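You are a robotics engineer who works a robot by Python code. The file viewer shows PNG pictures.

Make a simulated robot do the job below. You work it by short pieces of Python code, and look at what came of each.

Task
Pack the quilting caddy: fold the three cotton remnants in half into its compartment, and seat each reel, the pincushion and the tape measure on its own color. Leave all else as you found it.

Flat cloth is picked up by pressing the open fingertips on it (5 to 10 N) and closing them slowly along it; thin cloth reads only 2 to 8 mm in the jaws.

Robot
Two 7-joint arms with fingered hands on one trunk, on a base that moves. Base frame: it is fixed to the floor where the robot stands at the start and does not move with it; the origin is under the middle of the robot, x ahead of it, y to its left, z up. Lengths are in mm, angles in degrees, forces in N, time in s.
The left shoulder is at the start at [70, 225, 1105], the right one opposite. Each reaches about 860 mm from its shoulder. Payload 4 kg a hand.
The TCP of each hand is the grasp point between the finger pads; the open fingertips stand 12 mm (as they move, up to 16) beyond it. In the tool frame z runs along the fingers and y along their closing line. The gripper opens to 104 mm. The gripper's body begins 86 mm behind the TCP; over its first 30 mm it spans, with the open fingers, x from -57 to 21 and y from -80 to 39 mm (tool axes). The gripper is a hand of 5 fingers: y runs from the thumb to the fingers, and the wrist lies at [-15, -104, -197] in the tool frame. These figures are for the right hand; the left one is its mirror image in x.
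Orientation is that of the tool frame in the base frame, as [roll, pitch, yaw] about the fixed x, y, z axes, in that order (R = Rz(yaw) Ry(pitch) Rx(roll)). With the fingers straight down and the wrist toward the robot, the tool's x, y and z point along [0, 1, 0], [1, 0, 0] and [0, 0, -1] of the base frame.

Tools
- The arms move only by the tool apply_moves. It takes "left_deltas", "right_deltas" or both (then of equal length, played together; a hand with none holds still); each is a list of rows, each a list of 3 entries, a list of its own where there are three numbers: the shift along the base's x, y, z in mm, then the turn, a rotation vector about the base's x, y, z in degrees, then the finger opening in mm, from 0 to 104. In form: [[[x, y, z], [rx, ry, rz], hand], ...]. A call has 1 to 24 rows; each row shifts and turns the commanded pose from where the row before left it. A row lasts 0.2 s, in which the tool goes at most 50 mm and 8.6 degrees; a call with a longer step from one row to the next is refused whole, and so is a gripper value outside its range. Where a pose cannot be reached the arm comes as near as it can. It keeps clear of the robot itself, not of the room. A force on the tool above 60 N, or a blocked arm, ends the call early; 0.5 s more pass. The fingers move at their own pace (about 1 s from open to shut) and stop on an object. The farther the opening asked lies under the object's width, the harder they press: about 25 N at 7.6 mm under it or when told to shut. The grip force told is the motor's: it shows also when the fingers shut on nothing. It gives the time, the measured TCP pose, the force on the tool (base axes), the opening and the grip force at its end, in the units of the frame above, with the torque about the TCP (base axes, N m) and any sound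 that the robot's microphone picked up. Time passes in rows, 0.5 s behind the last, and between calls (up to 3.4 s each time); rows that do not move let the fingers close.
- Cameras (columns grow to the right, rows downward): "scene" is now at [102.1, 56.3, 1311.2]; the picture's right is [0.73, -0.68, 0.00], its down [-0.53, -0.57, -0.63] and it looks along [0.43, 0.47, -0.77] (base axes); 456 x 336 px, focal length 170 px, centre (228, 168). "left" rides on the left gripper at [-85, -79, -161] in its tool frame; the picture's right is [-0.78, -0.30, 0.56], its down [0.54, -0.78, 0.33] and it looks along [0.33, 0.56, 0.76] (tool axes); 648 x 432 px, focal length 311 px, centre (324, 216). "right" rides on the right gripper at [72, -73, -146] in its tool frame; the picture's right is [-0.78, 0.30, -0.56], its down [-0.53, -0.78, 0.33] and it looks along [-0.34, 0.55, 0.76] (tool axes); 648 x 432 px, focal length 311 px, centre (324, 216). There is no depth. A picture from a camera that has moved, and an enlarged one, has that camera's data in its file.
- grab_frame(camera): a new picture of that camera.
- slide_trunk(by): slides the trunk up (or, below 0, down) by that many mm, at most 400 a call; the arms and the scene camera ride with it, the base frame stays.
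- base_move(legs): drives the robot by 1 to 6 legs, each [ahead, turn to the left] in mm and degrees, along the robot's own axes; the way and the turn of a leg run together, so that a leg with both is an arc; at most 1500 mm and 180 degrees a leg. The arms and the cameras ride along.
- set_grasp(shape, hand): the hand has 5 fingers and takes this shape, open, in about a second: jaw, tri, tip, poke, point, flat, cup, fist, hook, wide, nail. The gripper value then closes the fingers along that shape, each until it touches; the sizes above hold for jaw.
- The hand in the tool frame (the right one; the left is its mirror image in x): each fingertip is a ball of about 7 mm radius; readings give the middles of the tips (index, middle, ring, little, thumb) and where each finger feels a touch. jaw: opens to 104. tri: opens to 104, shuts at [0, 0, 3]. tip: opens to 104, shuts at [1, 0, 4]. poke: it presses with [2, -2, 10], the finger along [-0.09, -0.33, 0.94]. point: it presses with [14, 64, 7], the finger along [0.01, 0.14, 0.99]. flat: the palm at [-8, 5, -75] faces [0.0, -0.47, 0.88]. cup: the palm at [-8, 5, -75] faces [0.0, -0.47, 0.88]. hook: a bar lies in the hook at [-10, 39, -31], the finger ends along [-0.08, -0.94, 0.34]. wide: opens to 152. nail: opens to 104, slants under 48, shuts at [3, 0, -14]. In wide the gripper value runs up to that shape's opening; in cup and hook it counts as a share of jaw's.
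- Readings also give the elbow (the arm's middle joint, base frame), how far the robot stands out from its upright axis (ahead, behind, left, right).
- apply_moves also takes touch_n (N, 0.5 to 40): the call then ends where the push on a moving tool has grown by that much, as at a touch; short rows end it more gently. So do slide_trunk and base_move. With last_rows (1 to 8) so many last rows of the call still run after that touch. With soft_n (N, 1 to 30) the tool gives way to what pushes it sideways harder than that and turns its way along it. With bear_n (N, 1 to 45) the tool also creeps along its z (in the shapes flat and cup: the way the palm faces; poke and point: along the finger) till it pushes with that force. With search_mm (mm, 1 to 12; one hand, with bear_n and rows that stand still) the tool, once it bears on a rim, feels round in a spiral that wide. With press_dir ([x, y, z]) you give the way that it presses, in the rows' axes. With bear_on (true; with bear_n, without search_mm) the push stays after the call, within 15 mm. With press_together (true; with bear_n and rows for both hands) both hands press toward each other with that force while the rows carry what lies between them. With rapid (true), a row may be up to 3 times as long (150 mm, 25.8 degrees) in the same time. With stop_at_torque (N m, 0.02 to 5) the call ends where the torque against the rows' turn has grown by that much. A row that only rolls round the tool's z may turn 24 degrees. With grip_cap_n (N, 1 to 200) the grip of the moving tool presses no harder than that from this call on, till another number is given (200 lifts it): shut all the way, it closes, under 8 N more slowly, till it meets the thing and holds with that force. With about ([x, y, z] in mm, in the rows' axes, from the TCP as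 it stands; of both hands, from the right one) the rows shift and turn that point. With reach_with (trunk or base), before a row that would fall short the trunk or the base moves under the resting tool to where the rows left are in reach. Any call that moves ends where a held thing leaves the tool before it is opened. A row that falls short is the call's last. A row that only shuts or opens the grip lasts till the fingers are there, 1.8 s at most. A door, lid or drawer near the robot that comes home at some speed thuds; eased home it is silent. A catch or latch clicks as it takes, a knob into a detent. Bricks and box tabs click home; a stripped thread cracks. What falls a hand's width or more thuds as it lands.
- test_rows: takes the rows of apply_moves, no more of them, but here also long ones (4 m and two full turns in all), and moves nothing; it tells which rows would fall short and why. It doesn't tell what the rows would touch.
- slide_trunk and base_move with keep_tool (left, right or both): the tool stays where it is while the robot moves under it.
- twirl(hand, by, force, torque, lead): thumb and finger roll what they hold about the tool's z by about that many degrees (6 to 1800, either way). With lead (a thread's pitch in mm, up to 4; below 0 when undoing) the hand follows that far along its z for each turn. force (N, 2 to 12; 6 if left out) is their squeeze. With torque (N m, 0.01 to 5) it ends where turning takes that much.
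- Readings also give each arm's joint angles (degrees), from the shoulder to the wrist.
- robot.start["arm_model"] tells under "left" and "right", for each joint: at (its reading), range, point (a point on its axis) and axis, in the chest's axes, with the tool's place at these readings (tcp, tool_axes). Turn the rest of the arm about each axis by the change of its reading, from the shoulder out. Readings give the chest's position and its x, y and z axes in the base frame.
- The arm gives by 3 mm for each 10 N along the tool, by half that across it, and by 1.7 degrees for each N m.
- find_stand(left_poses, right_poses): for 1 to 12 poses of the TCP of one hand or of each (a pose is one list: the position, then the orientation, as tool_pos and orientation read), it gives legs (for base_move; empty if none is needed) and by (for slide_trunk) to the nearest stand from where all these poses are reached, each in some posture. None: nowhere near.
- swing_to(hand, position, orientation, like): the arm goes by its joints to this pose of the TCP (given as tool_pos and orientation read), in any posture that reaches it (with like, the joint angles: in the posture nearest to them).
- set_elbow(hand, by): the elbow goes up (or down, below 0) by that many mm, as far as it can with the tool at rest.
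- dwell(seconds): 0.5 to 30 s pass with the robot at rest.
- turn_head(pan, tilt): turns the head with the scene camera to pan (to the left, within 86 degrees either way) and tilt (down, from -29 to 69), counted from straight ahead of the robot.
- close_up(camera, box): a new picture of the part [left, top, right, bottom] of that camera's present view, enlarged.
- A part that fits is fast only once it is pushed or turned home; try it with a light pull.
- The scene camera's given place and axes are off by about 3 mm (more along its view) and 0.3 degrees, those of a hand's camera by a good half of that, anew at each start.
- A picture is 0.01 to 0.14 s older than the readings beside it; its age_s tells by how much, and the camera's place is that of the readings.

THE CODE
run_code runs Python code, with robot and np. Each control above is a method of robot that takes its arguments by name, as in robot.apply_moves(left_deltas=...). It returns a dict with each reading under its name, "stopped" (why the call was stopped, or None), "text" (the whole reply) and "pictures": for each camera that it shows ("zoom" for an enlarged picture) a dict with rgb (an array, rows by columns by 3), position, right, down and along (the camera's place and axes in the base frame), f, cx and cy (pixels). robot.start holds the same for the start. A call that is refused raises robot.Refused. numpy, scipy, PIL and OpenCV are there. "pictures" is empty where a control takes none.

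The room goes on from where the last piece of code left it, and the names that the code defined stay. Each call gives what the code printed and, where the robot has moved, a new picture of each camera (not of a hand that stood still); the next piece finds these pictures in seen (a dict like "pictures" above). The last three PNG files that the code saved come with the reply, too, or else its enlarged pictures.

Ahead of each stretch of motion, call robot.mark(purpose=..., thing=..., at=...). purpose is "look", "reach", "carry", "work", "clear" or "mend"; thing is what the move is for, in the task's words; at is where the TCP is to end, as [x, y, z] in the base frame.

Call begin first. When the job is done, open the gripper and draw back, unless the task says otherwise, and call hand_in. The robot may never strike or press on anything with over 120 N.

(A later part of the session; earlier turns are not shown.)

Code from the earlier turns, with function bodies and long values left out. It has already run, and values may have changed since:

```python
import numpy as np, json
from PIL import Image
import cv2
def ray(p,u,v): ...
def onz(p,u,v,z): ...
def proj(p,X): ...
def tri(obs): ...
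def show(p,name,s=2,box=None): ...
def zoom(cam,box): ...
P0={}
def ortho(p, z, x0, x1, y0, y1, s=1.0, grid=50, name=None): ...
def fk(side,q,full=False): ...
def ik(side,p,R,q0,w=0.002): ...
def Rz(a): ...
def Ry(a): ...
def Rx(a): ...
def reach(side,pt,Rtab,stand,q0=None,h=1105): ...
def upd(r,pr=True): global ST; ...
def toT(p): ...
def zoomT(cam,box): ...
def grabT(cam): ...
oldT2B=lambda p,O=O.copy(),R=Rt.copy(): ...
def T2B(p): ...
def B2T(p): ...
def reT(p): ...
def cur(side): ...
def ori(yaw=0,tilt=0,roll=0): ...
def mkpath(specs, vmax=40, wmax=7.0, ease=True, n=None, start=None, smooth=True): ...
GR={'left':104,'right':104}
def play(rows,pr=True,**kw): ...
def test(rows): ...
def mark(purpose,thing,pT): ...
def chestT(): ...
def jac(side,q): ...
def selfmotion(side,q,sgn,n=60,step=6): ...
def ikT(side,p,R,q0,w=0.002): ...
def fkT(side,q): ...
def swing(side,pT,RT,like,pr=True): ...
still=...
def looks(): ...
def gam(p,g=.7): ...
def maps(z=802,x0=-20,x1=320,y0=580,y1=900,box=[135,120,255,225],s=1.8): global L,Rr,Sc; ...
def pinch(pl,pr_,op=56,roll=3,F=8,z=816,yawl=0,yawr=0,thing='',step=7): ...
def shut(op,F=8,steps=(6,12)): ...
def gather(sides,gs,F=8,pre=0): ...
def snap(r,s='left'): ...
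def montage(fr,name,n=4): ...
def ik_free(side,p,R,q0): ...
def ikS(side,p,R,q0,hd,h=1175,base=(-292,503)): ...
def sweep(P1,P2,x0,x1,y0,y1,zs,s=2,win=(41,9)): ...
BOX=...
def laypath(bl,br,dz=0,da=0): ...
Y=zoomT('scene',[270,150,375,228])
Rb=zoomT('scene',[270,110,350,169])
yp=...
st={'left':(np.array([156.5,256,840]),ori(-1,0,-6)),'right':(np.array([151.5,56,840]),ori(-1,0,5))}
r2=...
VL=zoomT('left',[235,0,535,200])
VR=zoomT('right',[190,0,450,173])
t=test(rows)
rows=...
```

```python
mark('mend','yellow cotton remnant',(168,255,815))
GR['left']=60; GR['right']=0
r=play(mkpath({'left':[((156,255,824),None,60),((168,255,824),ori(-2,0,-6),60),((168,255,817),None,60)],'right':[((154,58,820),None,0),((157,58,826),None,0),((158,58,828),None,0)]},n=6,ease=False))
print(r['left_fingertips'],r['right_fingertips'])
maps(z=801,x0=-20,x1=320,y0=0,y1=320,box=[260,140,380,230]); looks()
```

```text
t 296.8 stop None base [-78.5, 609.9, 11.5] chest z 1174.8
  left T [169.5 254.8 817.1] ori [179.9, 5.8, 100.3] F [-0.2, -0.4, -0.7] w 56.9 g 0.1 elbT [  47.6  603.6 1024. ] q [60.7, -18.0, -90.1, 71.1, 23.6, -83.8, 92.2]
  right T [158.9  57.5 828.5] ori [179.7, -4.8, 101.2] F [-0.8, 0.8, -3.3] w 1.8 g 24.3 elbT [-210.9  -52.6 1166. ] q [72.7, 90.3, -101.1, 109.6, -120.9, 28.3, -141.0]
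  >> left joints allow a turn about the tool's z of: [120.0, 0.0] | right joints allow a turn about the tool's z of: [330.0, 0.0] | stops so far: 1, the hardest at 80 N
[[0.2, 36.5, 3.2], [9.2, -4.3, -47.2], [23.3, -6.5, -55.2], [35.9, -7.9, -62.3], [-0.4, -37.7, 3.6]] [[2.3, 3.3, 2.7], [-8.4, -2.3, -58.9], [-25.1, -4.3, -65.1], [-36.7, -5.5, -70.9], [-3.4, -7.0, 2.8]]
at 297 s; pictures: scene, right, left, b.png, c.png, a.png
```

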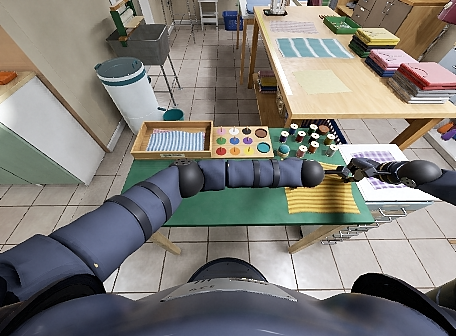

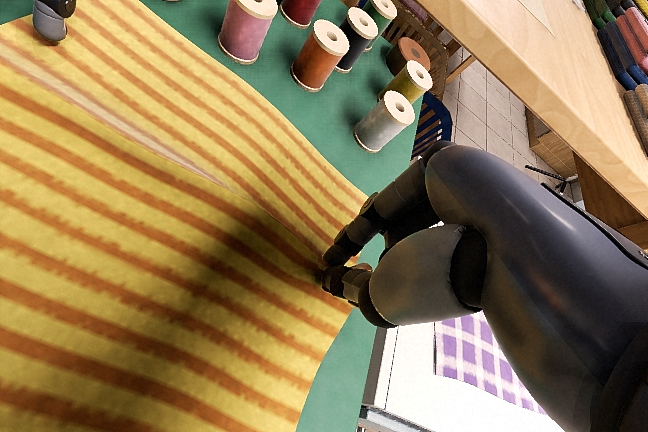

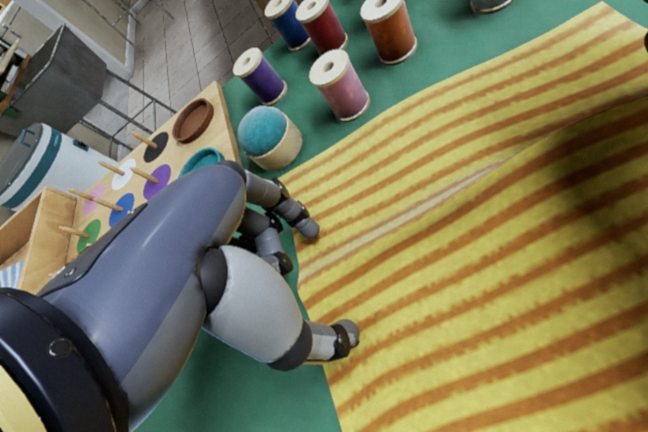

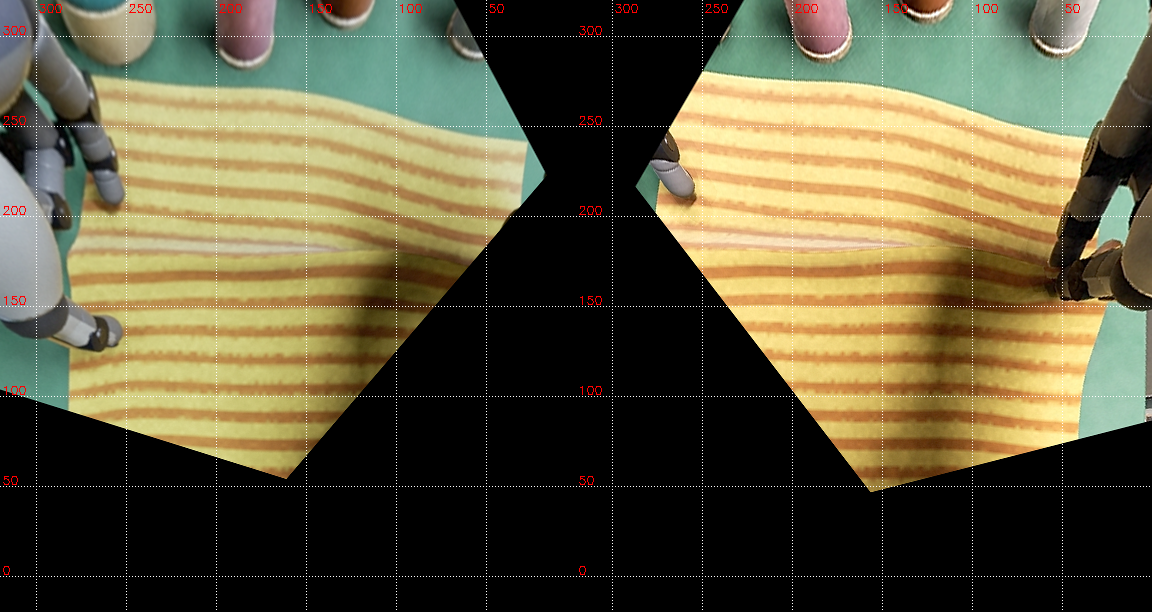

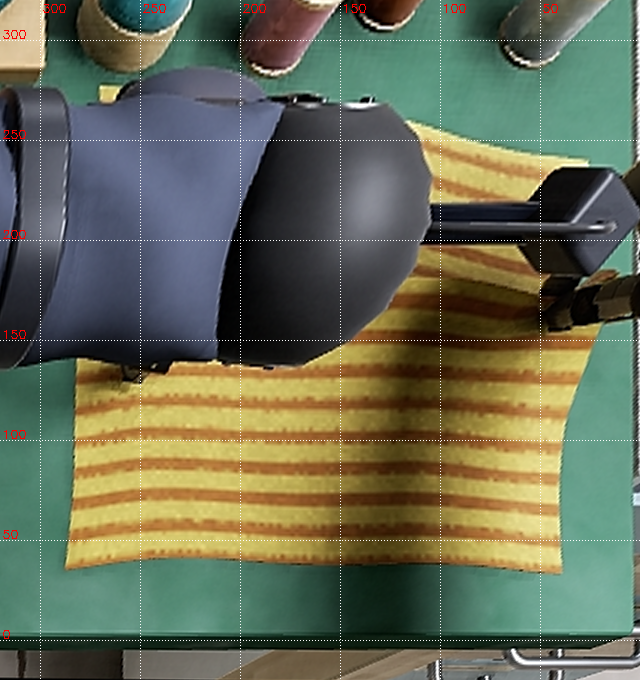

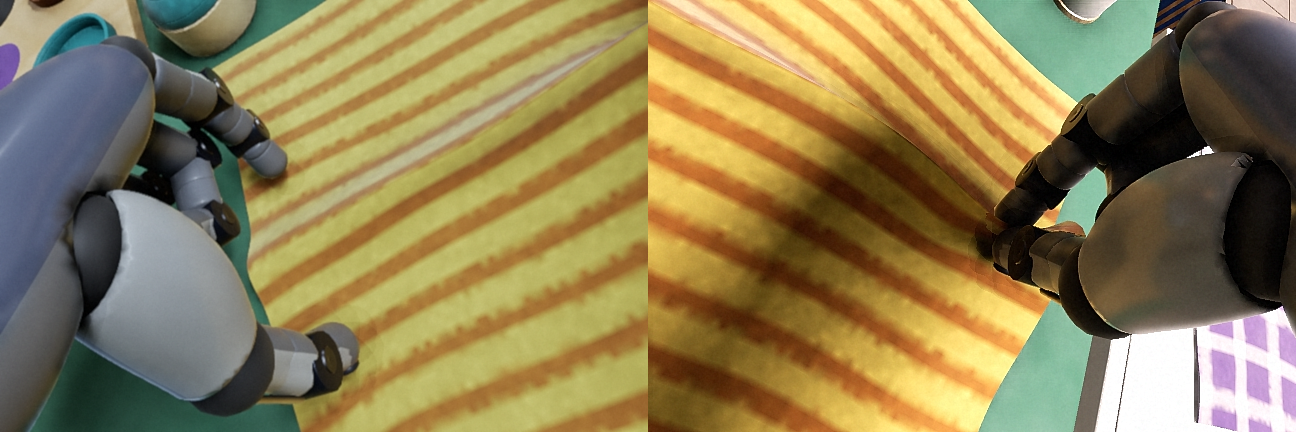

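```python
mark('work','yellow cotton remnant',(169,255,812))
r=play({'left_deltas':still(5,60)},bear_n=5)
print(r['left_fingertips'])
r=play({'left_deltas':still(7,0)},bear_n=5)
print(r['left_fingertips'],r['right_fingertips'])
maps(z=801,x0=-20,x1=320,y0=0,y1=320,box=[260,140,380,230]); looks()
```

```text
t 298.3 stop None base [-78.5, 609.9, 11.5] chest z 1174.8
  left T [168.7 254.3 812.8] ori [180.0, 5.9, 100.3] F [0.1, 1.7, 6.0] w 62.3 g 0.9 elbT [  46.2  601.8 1022. ] q [60.2, -18.2, -90.2, 70.4, 23.3, -83.2, 92.2]
  right T [158.6  57.6 828.5] ori [179.6, -4.8, 101.2] F [-0.1, 0.1, -2.1] w 1.8 g 24.6 elbT [-210.9  -52.6 1166. ] q [72.7, 90.2, -101.2, 109.5, -120.8, 28.3, -141.1]
  >> left_mean force: [-0.38, 0.9, 3.17] | right_mean force: [-0.54, 0.34, -2.41] | left joints allow a turn about the tool's z of: [120.0, 0.0] | stops so far: 1, the hardest at 80 N
[[-0.3, 36.5, 3.8], [9.2, -4.3, -47.2], [23.3, -6.5, -55.2], [35.9, -7.9, -62.3], [-0.1, -36.4, 3.5]]
t 300.4 stop None base [-78.5, 609.9, 11.5] chest z 1174.8
  left T [167.4 252.6 811.1] ori [179.8, 6.0, 100.2] F [0.8, -0.6, 6.7] w 8.6 g 25.1 elbT [  45.2  602.  1021. ] q [59.9, -18.3, -90.5, 70.3, 22.8, -83.0, 92.4]
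  right T [158.5  57.3 828.4] ori [179.6, -4.8, 101.2] F [-0.5, 0.9, -1.4] w 1.8 g 25.1 elbT [-210.9  -52.6 1166. ] q [72.7, 90.2, -101.2, 109.5, -120.8, 28.3, -141.1]
  >> left_mean force: [-0.05, -0.3, 4.43] | right_mean force: [-0.4, 0.7, -1.75] | left joints allow a turn about the tool's z of: [70.0, 0.0] | stops so far: 1, the hardest at 80 N
[[-1.5, 4.8, 2.0], [9.3, -2.7, -60.5], [25.0, -4.3, -66.5], [37.7, -5.7, -70.1], [1.0, -7.5, 1.4]] [[2.3, 3.3, 2.7], [-8.4, -2.3, -58.9], [-25.1, -4.3, -65.1], [-36.7, -5.5, -70.9], [-3.4, -7.0, 2.8]]
at 301 s; pictures: scene, left, b.png, c.png, a.png
```

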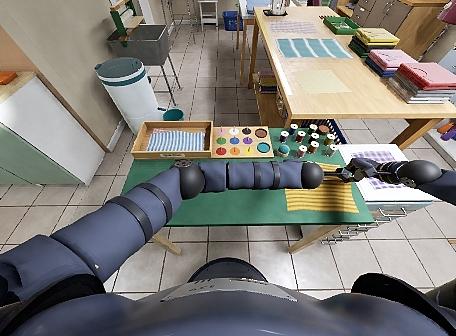

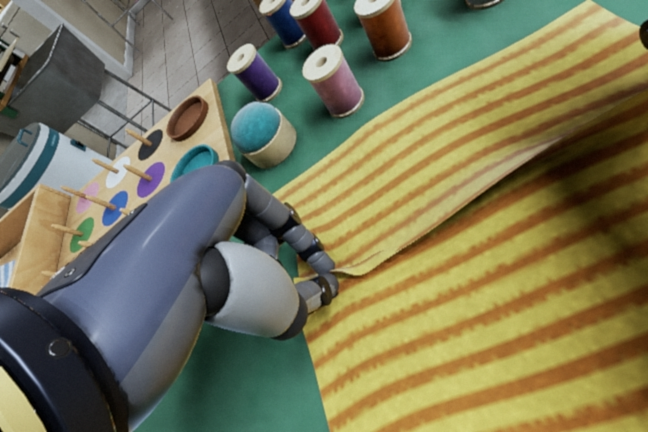

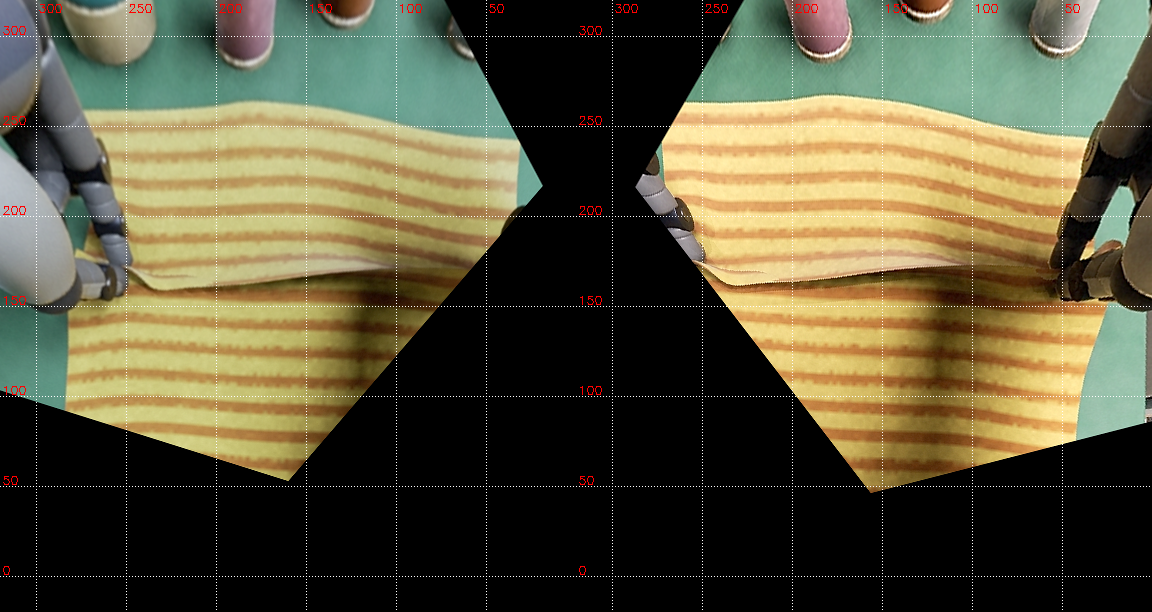

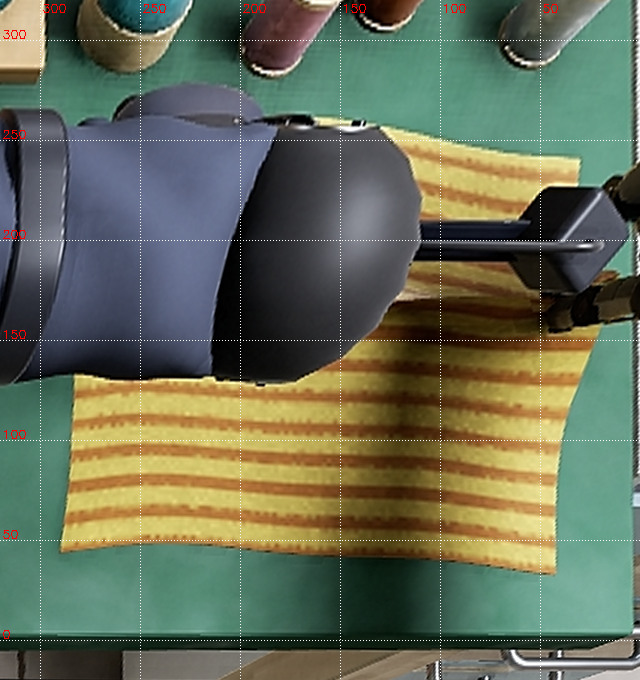

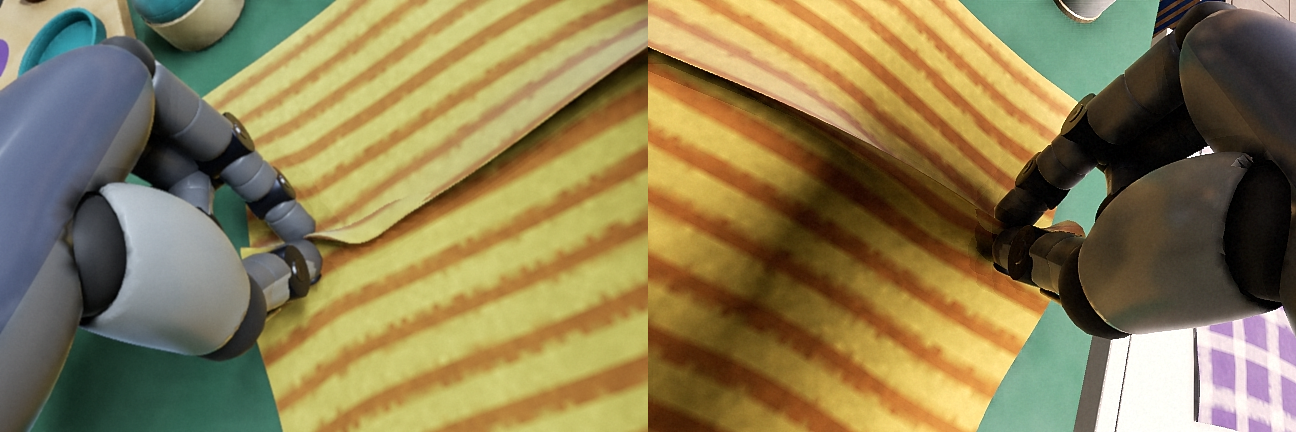

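```python
mark('carry','yellow cotton remnant',(435,826,990))
spec={'left':[((165,253,835),None,0),((162,262,880),ori(0,0,-6),0),((172,380,965),ori(0,-3,-6),0),((215,620,1000),None,0),((300,800,1008),ori(0,4,-6),0),((435,825,992),ori(0,12,-6),0)],
      'right':[((159,57,838),None,0),((160,65,880),ori(0,0,5),0),((172,183,965),ori(0,-3,5),0),((215,423,1000),None,0),((300,603,1008),ori(0,4,5),0),((435,628,992),ori(0,12,5),0)]}
rows=mkpath(spec,vmax=38)
# gentler start
first=mkpath({k:v[:1] for k,v in spec.items()},n=3,ease=False)
rest=mkpath({k:v[1:] for k,v in spec.items()},vmax=38,start={k:(np.array(v[0][0],float),cur(k)[1]) for k,v in spec.items()})
rows={k:first[k]+rest[k] for k in first}
t=test(rows); print(len(rows['left_deltas']),t.split('\n')[0])
if t.startswith('every'):
    r=play(rows)
    show(gam(zoom('scene',[125,85,215,151])),'a.png',2)
```

```text
25 every row is in reach
t 307.3 stop None base [-78.5, 609.9, 11.5] chest z 1175.6
  left T [436.2 826.7 988.7] ori [168.1, 6.0, 100.8] F [0.9, -2.4, -1.6] w 0.4 g 24.9 elbT [   3.7  968.1 1136. ] q [78.4, 50.8, -74.2, 75.1, 63.8, -48.2, 31.0]
  right T [434.7 627.7 992.1] ori [168.2, -4.9, 103.2] F [-0.9, 2.0, -1.4] w 1.8 g 24.9 elbT [  98.1  354.3 1170. ] q [89.1, -10.6, -91.6, 44.8, -131.4, 59.4, -111.5]
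  >> left joints allow a turn about the tool's z of: [70.0, -110.0] | right joints allow a turn about the tool's z of: [20.0, -40.0] | stops so far: 1, the hardest at 80 N
at 308 s; pictures: scene, right, left, a.png
```

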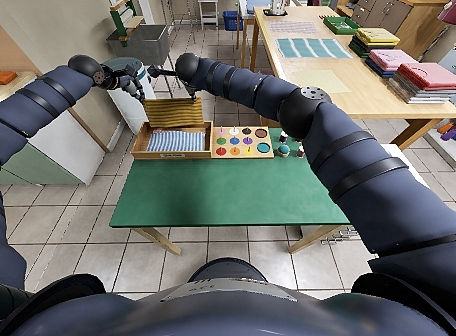

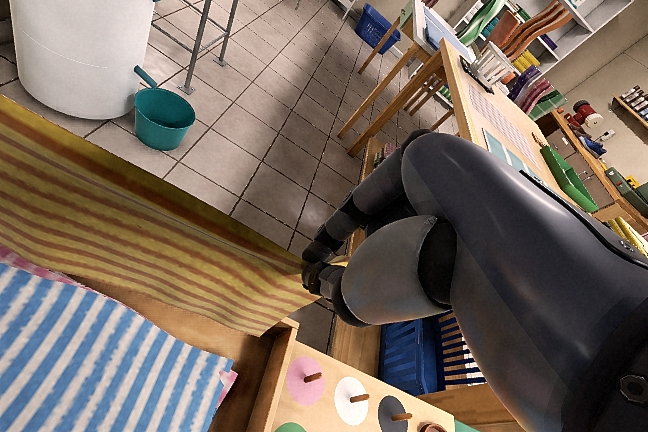

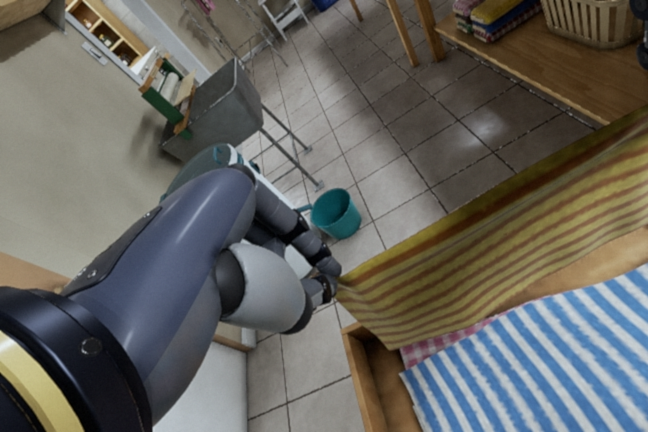

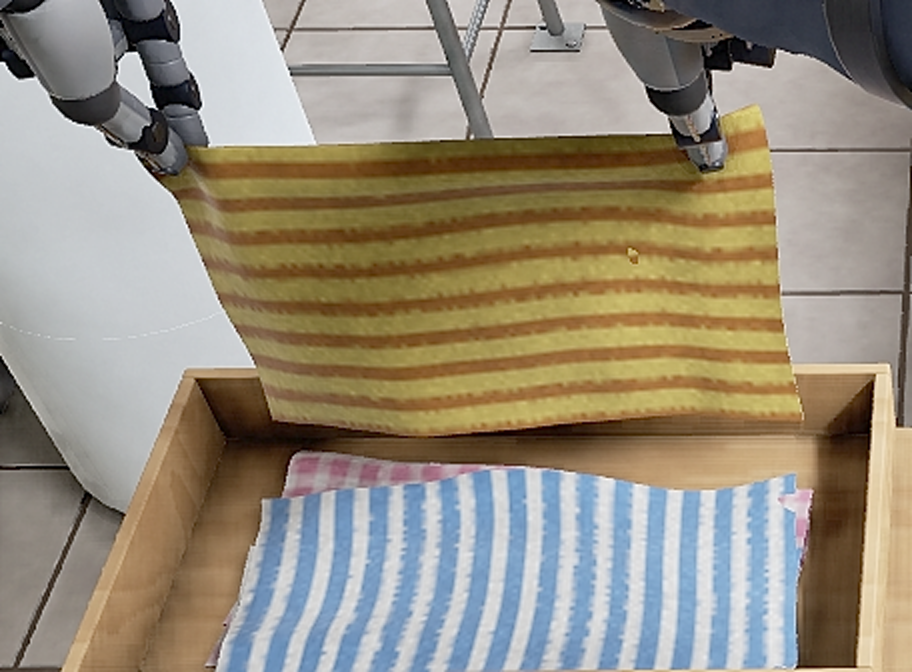

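```python
for _ in range(3): robot.grab_frame(camera='left')
Lz=zoomT('left',[280,240,460,360]); Rz_=zoomT('right',[170,240,350,360]); Sc=zoomT('scene',[130,90,210,149])
Image.fromarray(np.hstack([gam(Lz,.55),gam(Rz_,.55)])).save('a.png'); show(gam(Sc),'c.png',2)
```

```text
at 310 s; pictures: a.png, c.png
```

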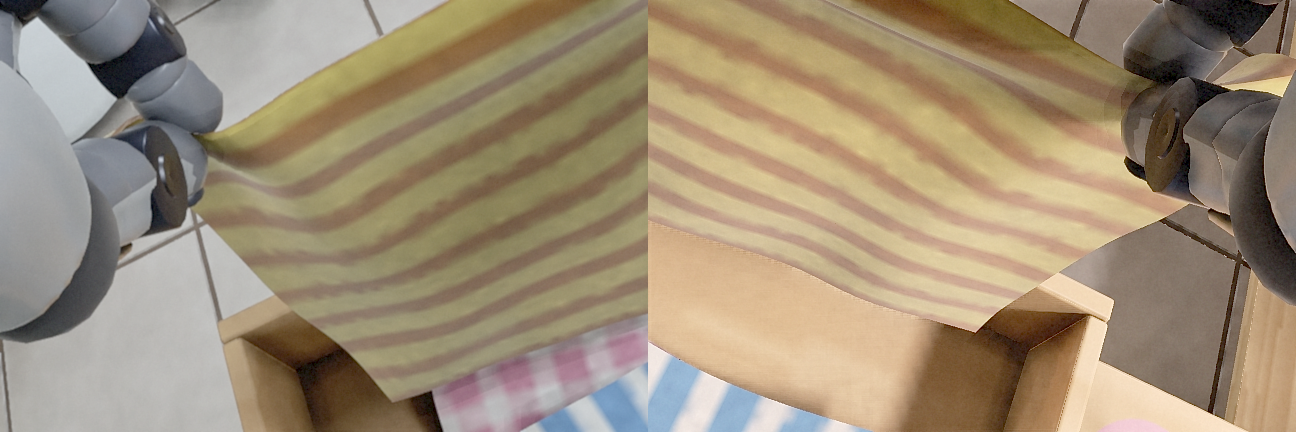

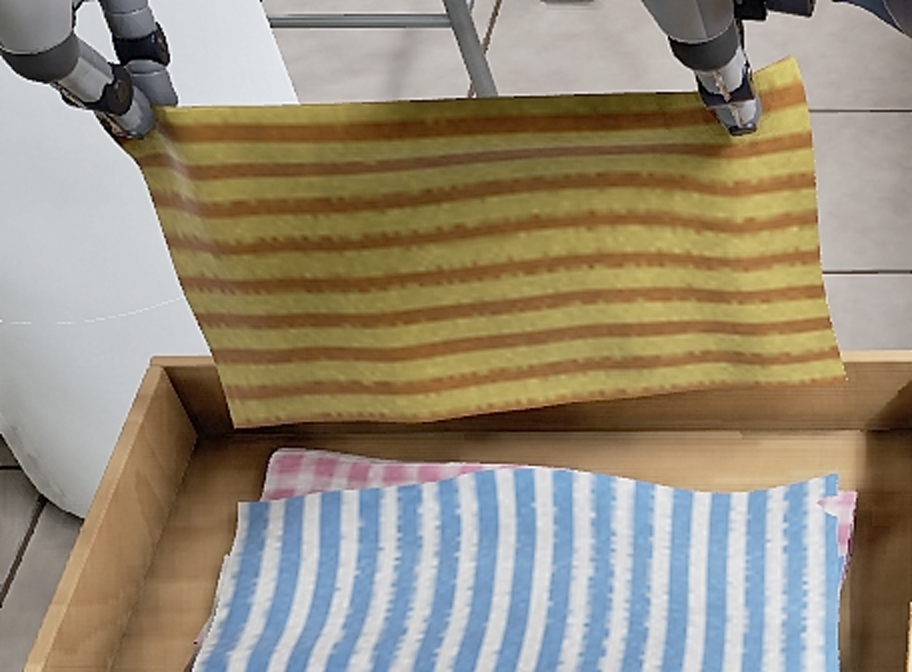

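```python
print('NL',tri([(Lz,391,402),(Sc,234/2,428/2)])); print('NR',tri([(Rz_,977-648,332),(Sc,846/2,380/2)]))
pts=[(442,980,12),(440,960,12),(418,938,12),(382,903,10),(348,876,8),(322,858,4)]
rows=mkpath({'left':[((a,828,z+1),ori(0,t,-6),0) for a,z,t in pts],'right':[((a,633,z-(5 if z>900 else 1)),ori(0,t,5),0) for a,z,t in pts]},vmax=16)
mark('work','yellow cotton remnant',(322,828,858))
t=test(rows); print(t.split('\n')[0])
if t.startswith('every'):
    r=play(rows)
    maps(z=820,x0=260,x1=500,y0=560,y1=900,box=BOX,s=1.9); show(gam(Sc),'a.png',2)
```

```text
NL (array([433.2, 849.7, 842.6]), array([1.3, 1.3]))
NR (array([444.2, 603.9, 855.3]), array([0.1, 0.1]))
every row is in reach
t 313.0 stop None base [-78.5, 609.9, 11.5] chest z 1174.0
  left T [322.3 828.  858.2] ori [175.9, 5.8, 101.9] F [1.4, -0.3, -1.6] w 0.4 g 24.9 elbT [ -63.  1010.1 1104. ] q [64.0, 62.7, -77.9, 94.8, 52.9, -44.1, 46.5]
  right T [323.  632.8 856.7] ori [176.0, -5.0, 102.6] F [-0.1, 1.5, -1.3] w 1.8 g 25.6 elbT [  96.9  315.7 1105. ] q [78.3, -3.8, -97.9, 68.2, -139.7, 66.7, -92.8]
  >> left joints allow a turn about the tool's z of: [120.0, -160.0] | right joints allow a turn about the tool's z of: [40.0, -50.0] | stops so far: 1, the hardest at 80 N
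at 313 s; pictures: scene, right, left, b.png, c.png, a.png
```

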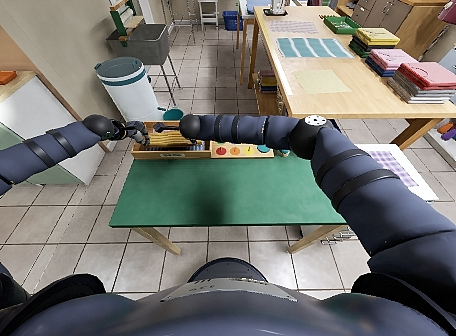

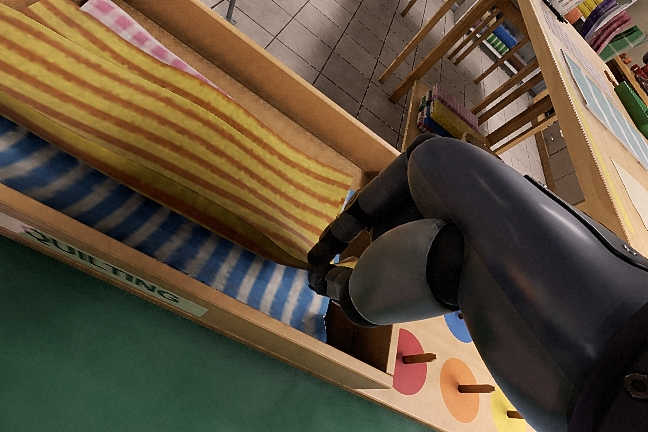

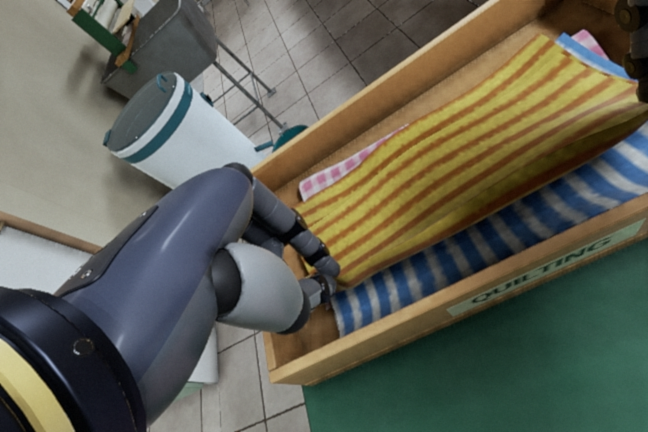

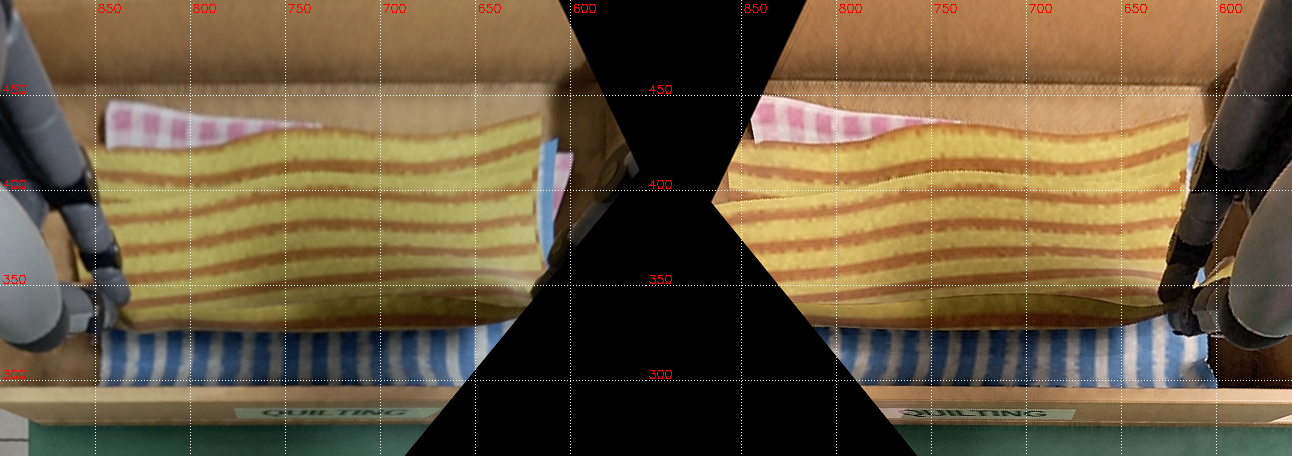

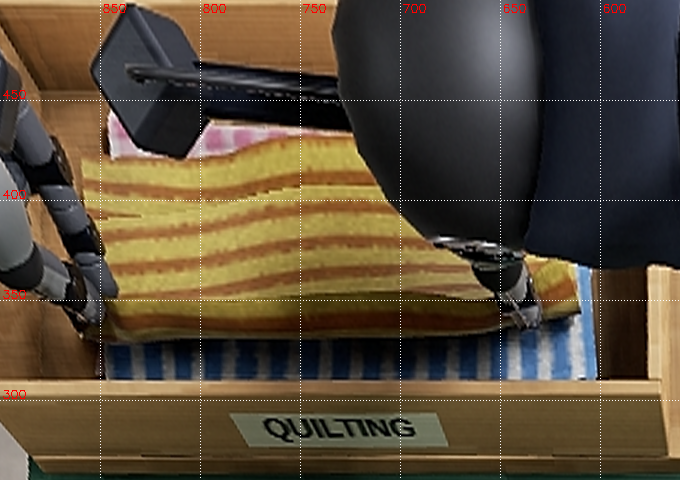

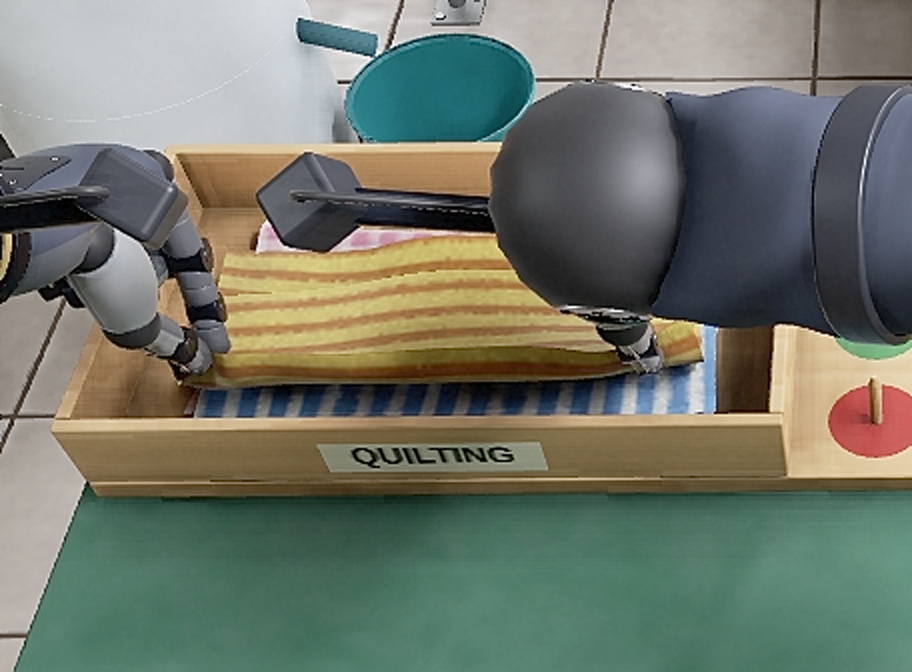

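```python
r=play(mkpath({'left':[((304,828,859),ori(0,2,-6),0)],'right':[((305,632,859),ori(0,2,5),0)]},n=3,ease=False),pr=False)
mark('clear','yellow cotton remnant',(290,850,940))
r=play({'left_deltas':[[[0,0,1],[0,0,0],16],[[0,0,1],[0,0,0],20],[[0,0,2],[0,0,0],24]],'right_deltas':[[[0,0,1],[0,0,0],16],[[0,0,1],[0,0,0],20],[[0,0,2],[0,0,0],24]]},pr=False)
r=play(mkpath({'left':[((304,828,892),None,36),((295,850,945),ori(0,2,-6),50)],'right':[((305,630,892),None,36),((300,560,935),ori(0,0,3),50)]},vmax=25))
maps(z=822,x0=260,x1=500,y0=560,y1=900,box=BOX,s=1.9); show(gam(Sc),'a.png',2)
```

```text
>> left joints allow a turn about the tool's z of: [130.0, -180.0] | right joints allow a turn about the tool's z of: [40.0, -50.0] | stops so far: 1, the hardest at 80 N
  >> left joints allow a turn about the tool's z of: [130.0, -180.0] | right joints allow a turn about the tool's z of: [40.0, -50.0] | stops so far: 1, the hardest at 80 N
t 316.9 stop None base [-78.5, 609.9, 11.5] chest z 1174.9
  left T [295.  849.7 945.8] ori [178.1, 6.3, 102.1] F [0.8, 0.9, -2.1] w 48.6 g 0.0 elbT [ -91.5 1029.6 1139.9] q [72.2, 70.3, -74.7, 101.7, 65.8, -54.2, 39.3]
  right T [299.2 559.3 935. ] ori [-179.9, -2.9, 102.0] F [0.1, 1.4, -2.2] w 49.3 g 0.1 elbT [ 103.7  238.5 1155. ] q [86.7, 9.6, -93.4, 86.5, -129.3, 76.5, -96.5]
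  >> left joints allow a turn about the tool's z of: [170.0, -160.0] | right joints allow a turn about the tool's z of: [80.0, -50.0] | stops so far: 1, the hardest at 80 N
at 317 s; pictures: scene, right, left, b.png, c.png, a.png
```

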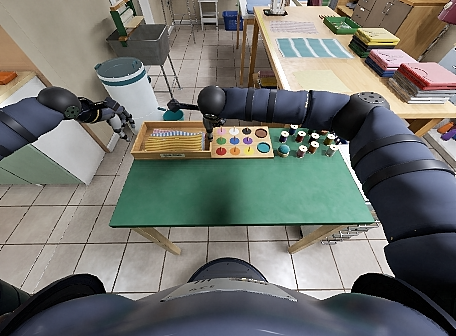

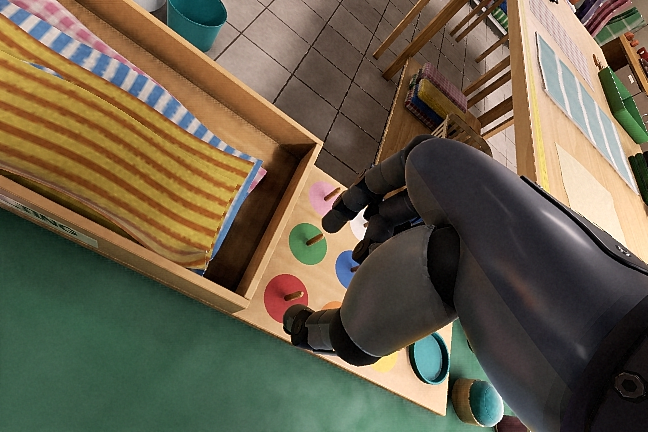

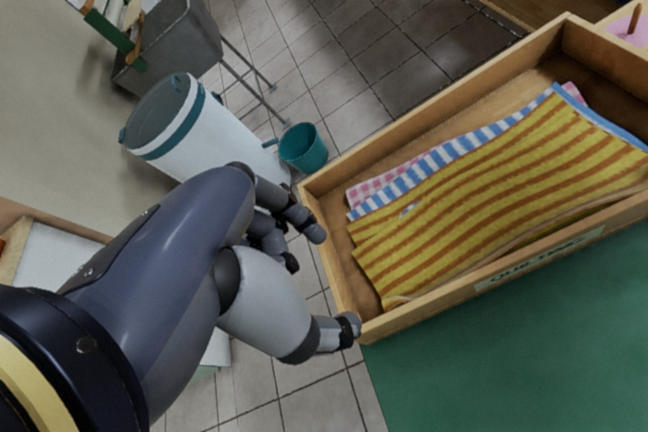

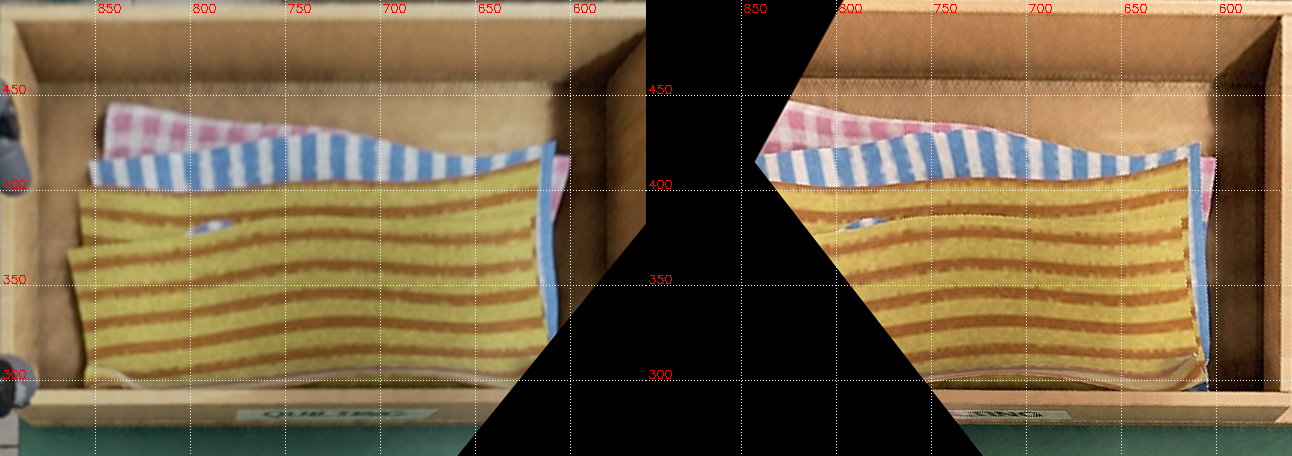

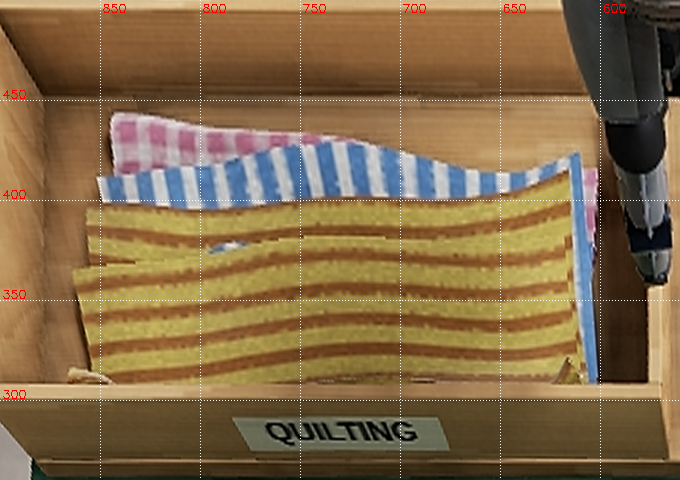

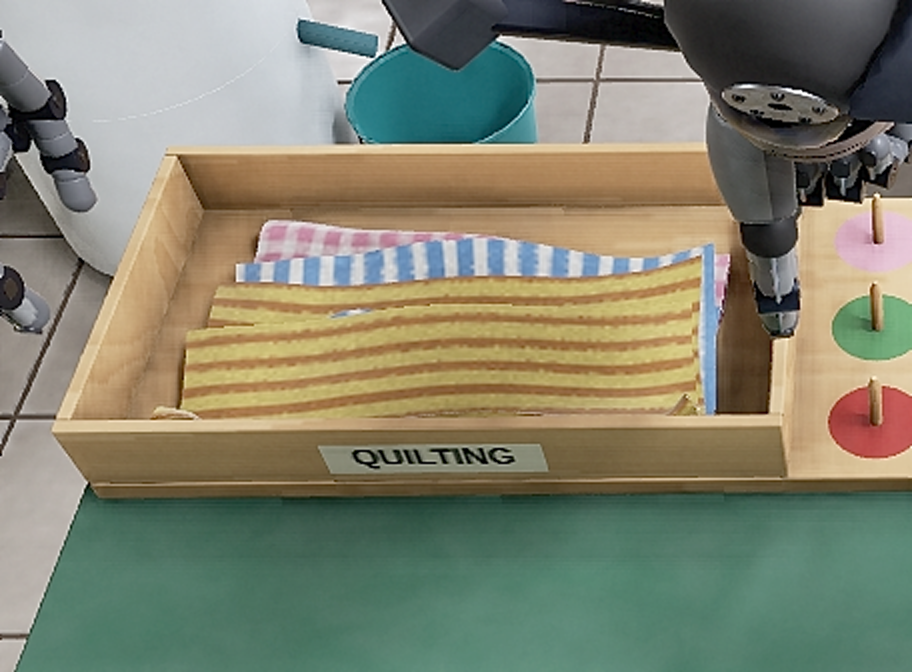

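```python
Lz=zoomT('left',[345,170,648,345]); Rz_=zoomT('right',[0,140,270,320]); Sc=zoomT('scene',[135,135,215,165])
show(gam(Lz),'a.png',1.8); show(gam(Rz_),'b.png',1.8); show(gam(Sc),'c.png',2.5)
print(Lz['position'],Rz_['position'],Sc['rgb'].shape)
```

```text
[ 211.7  786.3 1111.3] [ 223.7  626.  1083.3] (336, 456, 3)
at 317 s; pictures: a.png, b.png, c.png
```

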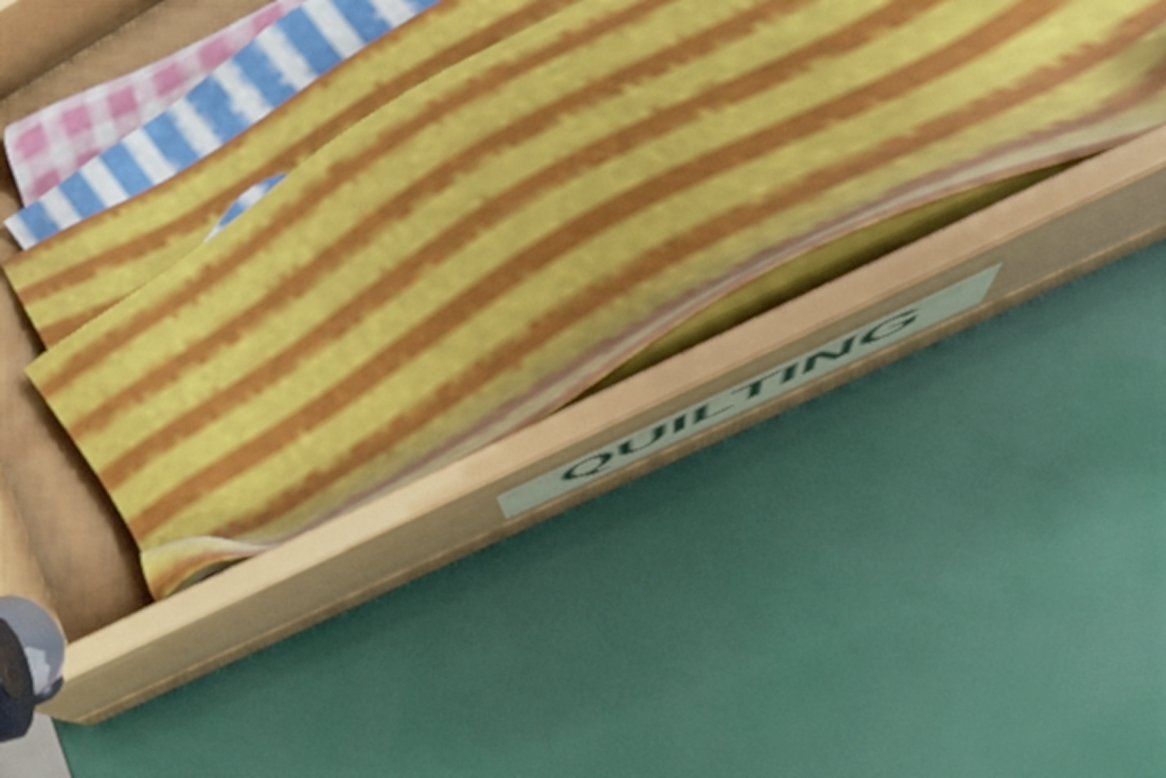

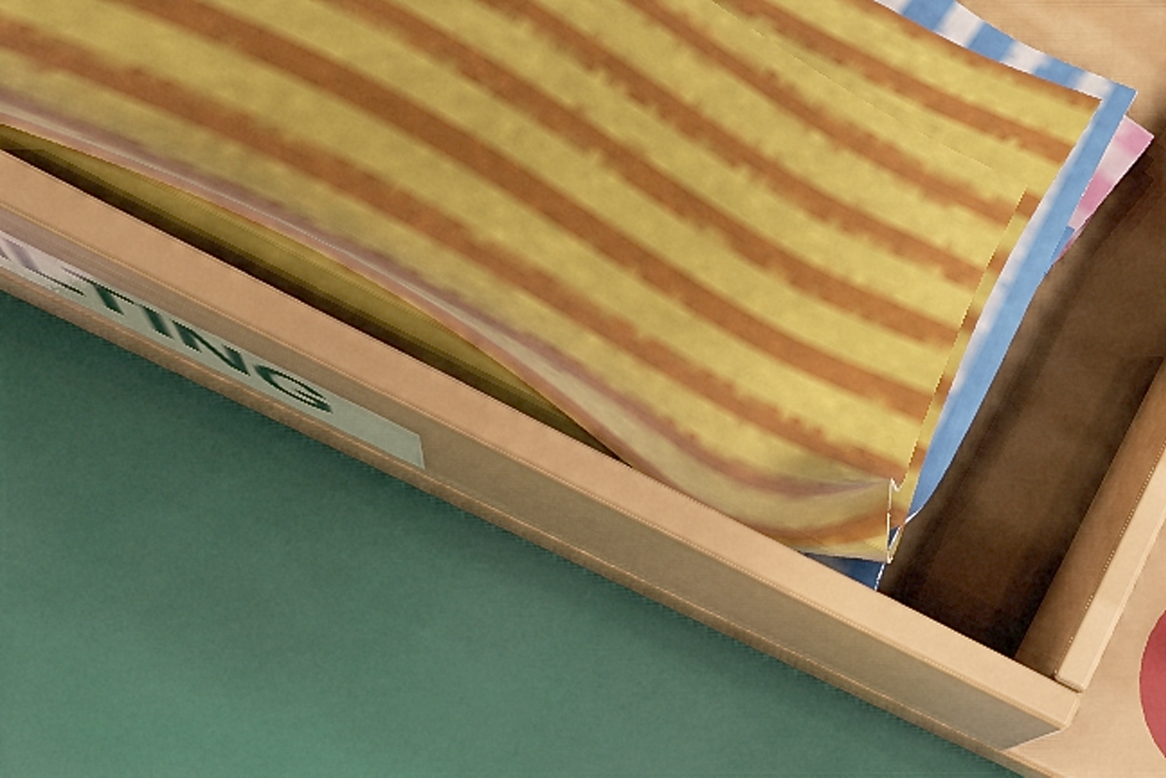

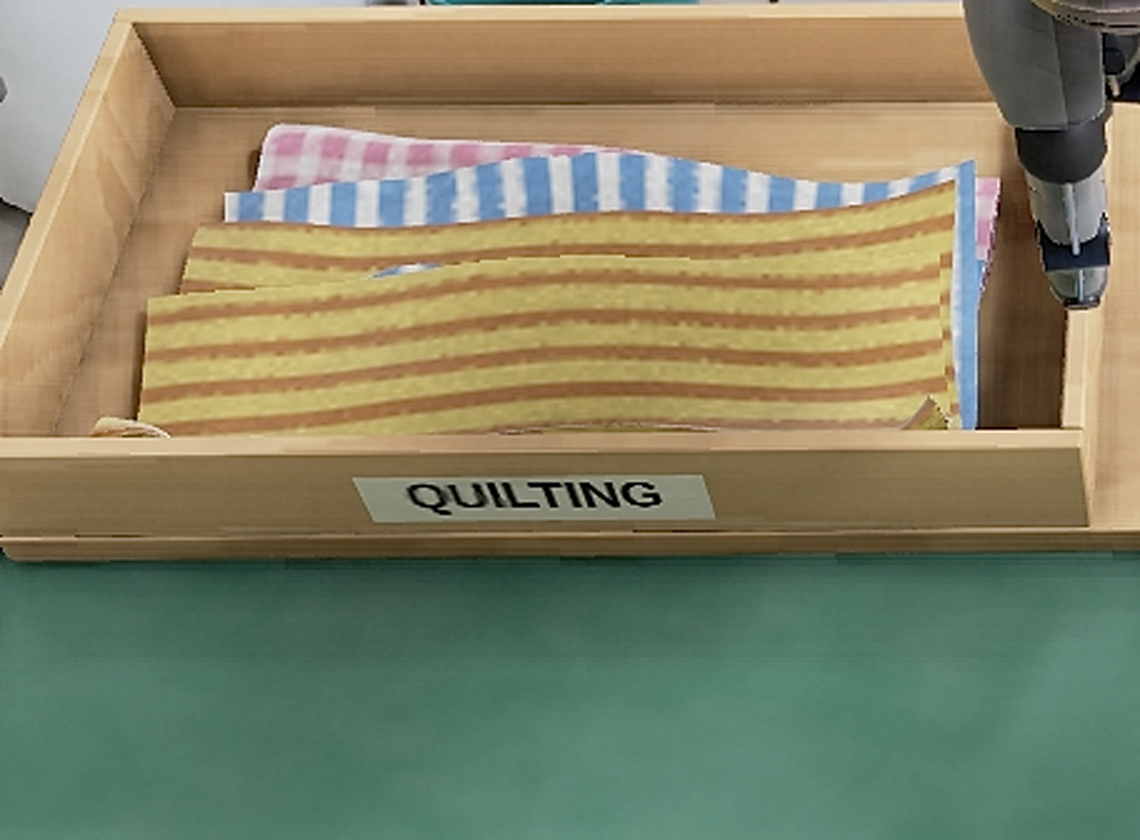

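```python
PS=zoomT('scene',[210,118,278,168]); RS=zoomT('scene',[272,115,344,168])
show(PS,'a.png',2); show(RS,'b.png',2)
Image.fromarray(np.vstack([cv2.resize(gam(VL,.9),None,fx=1.5,fy=1.5,interpolation=cv2.INTER_CUBIC),cv2.resize(gam(VR,.9),None,fx=1.5,fy=1.5,interpolation=cv2.INTER_CUBIC)])).save('c.png')
for k,v in P0.items(): print(k,B2T(v))
```

```text
purple [384.7 242.4 842.2]
blue [432.6 189.5 842.9]
red [386.8 166.8 841.4]
green [429.6 100.3 841.5]
black [372.7 111.1 841.4]
pink [298.2 184.2 842.4]
orange [321.4 127.6 841.7]
yellow [367.3  42.5 841.6]
white [303.9  53.8 841.4]
tape [440.2  41.2 821.8]
clothcorner [262.4  33.9 797.9]
caddycorner [468.3 301.6 809.2]
at 317 s; pictures: a.png, b.png, c.png
```

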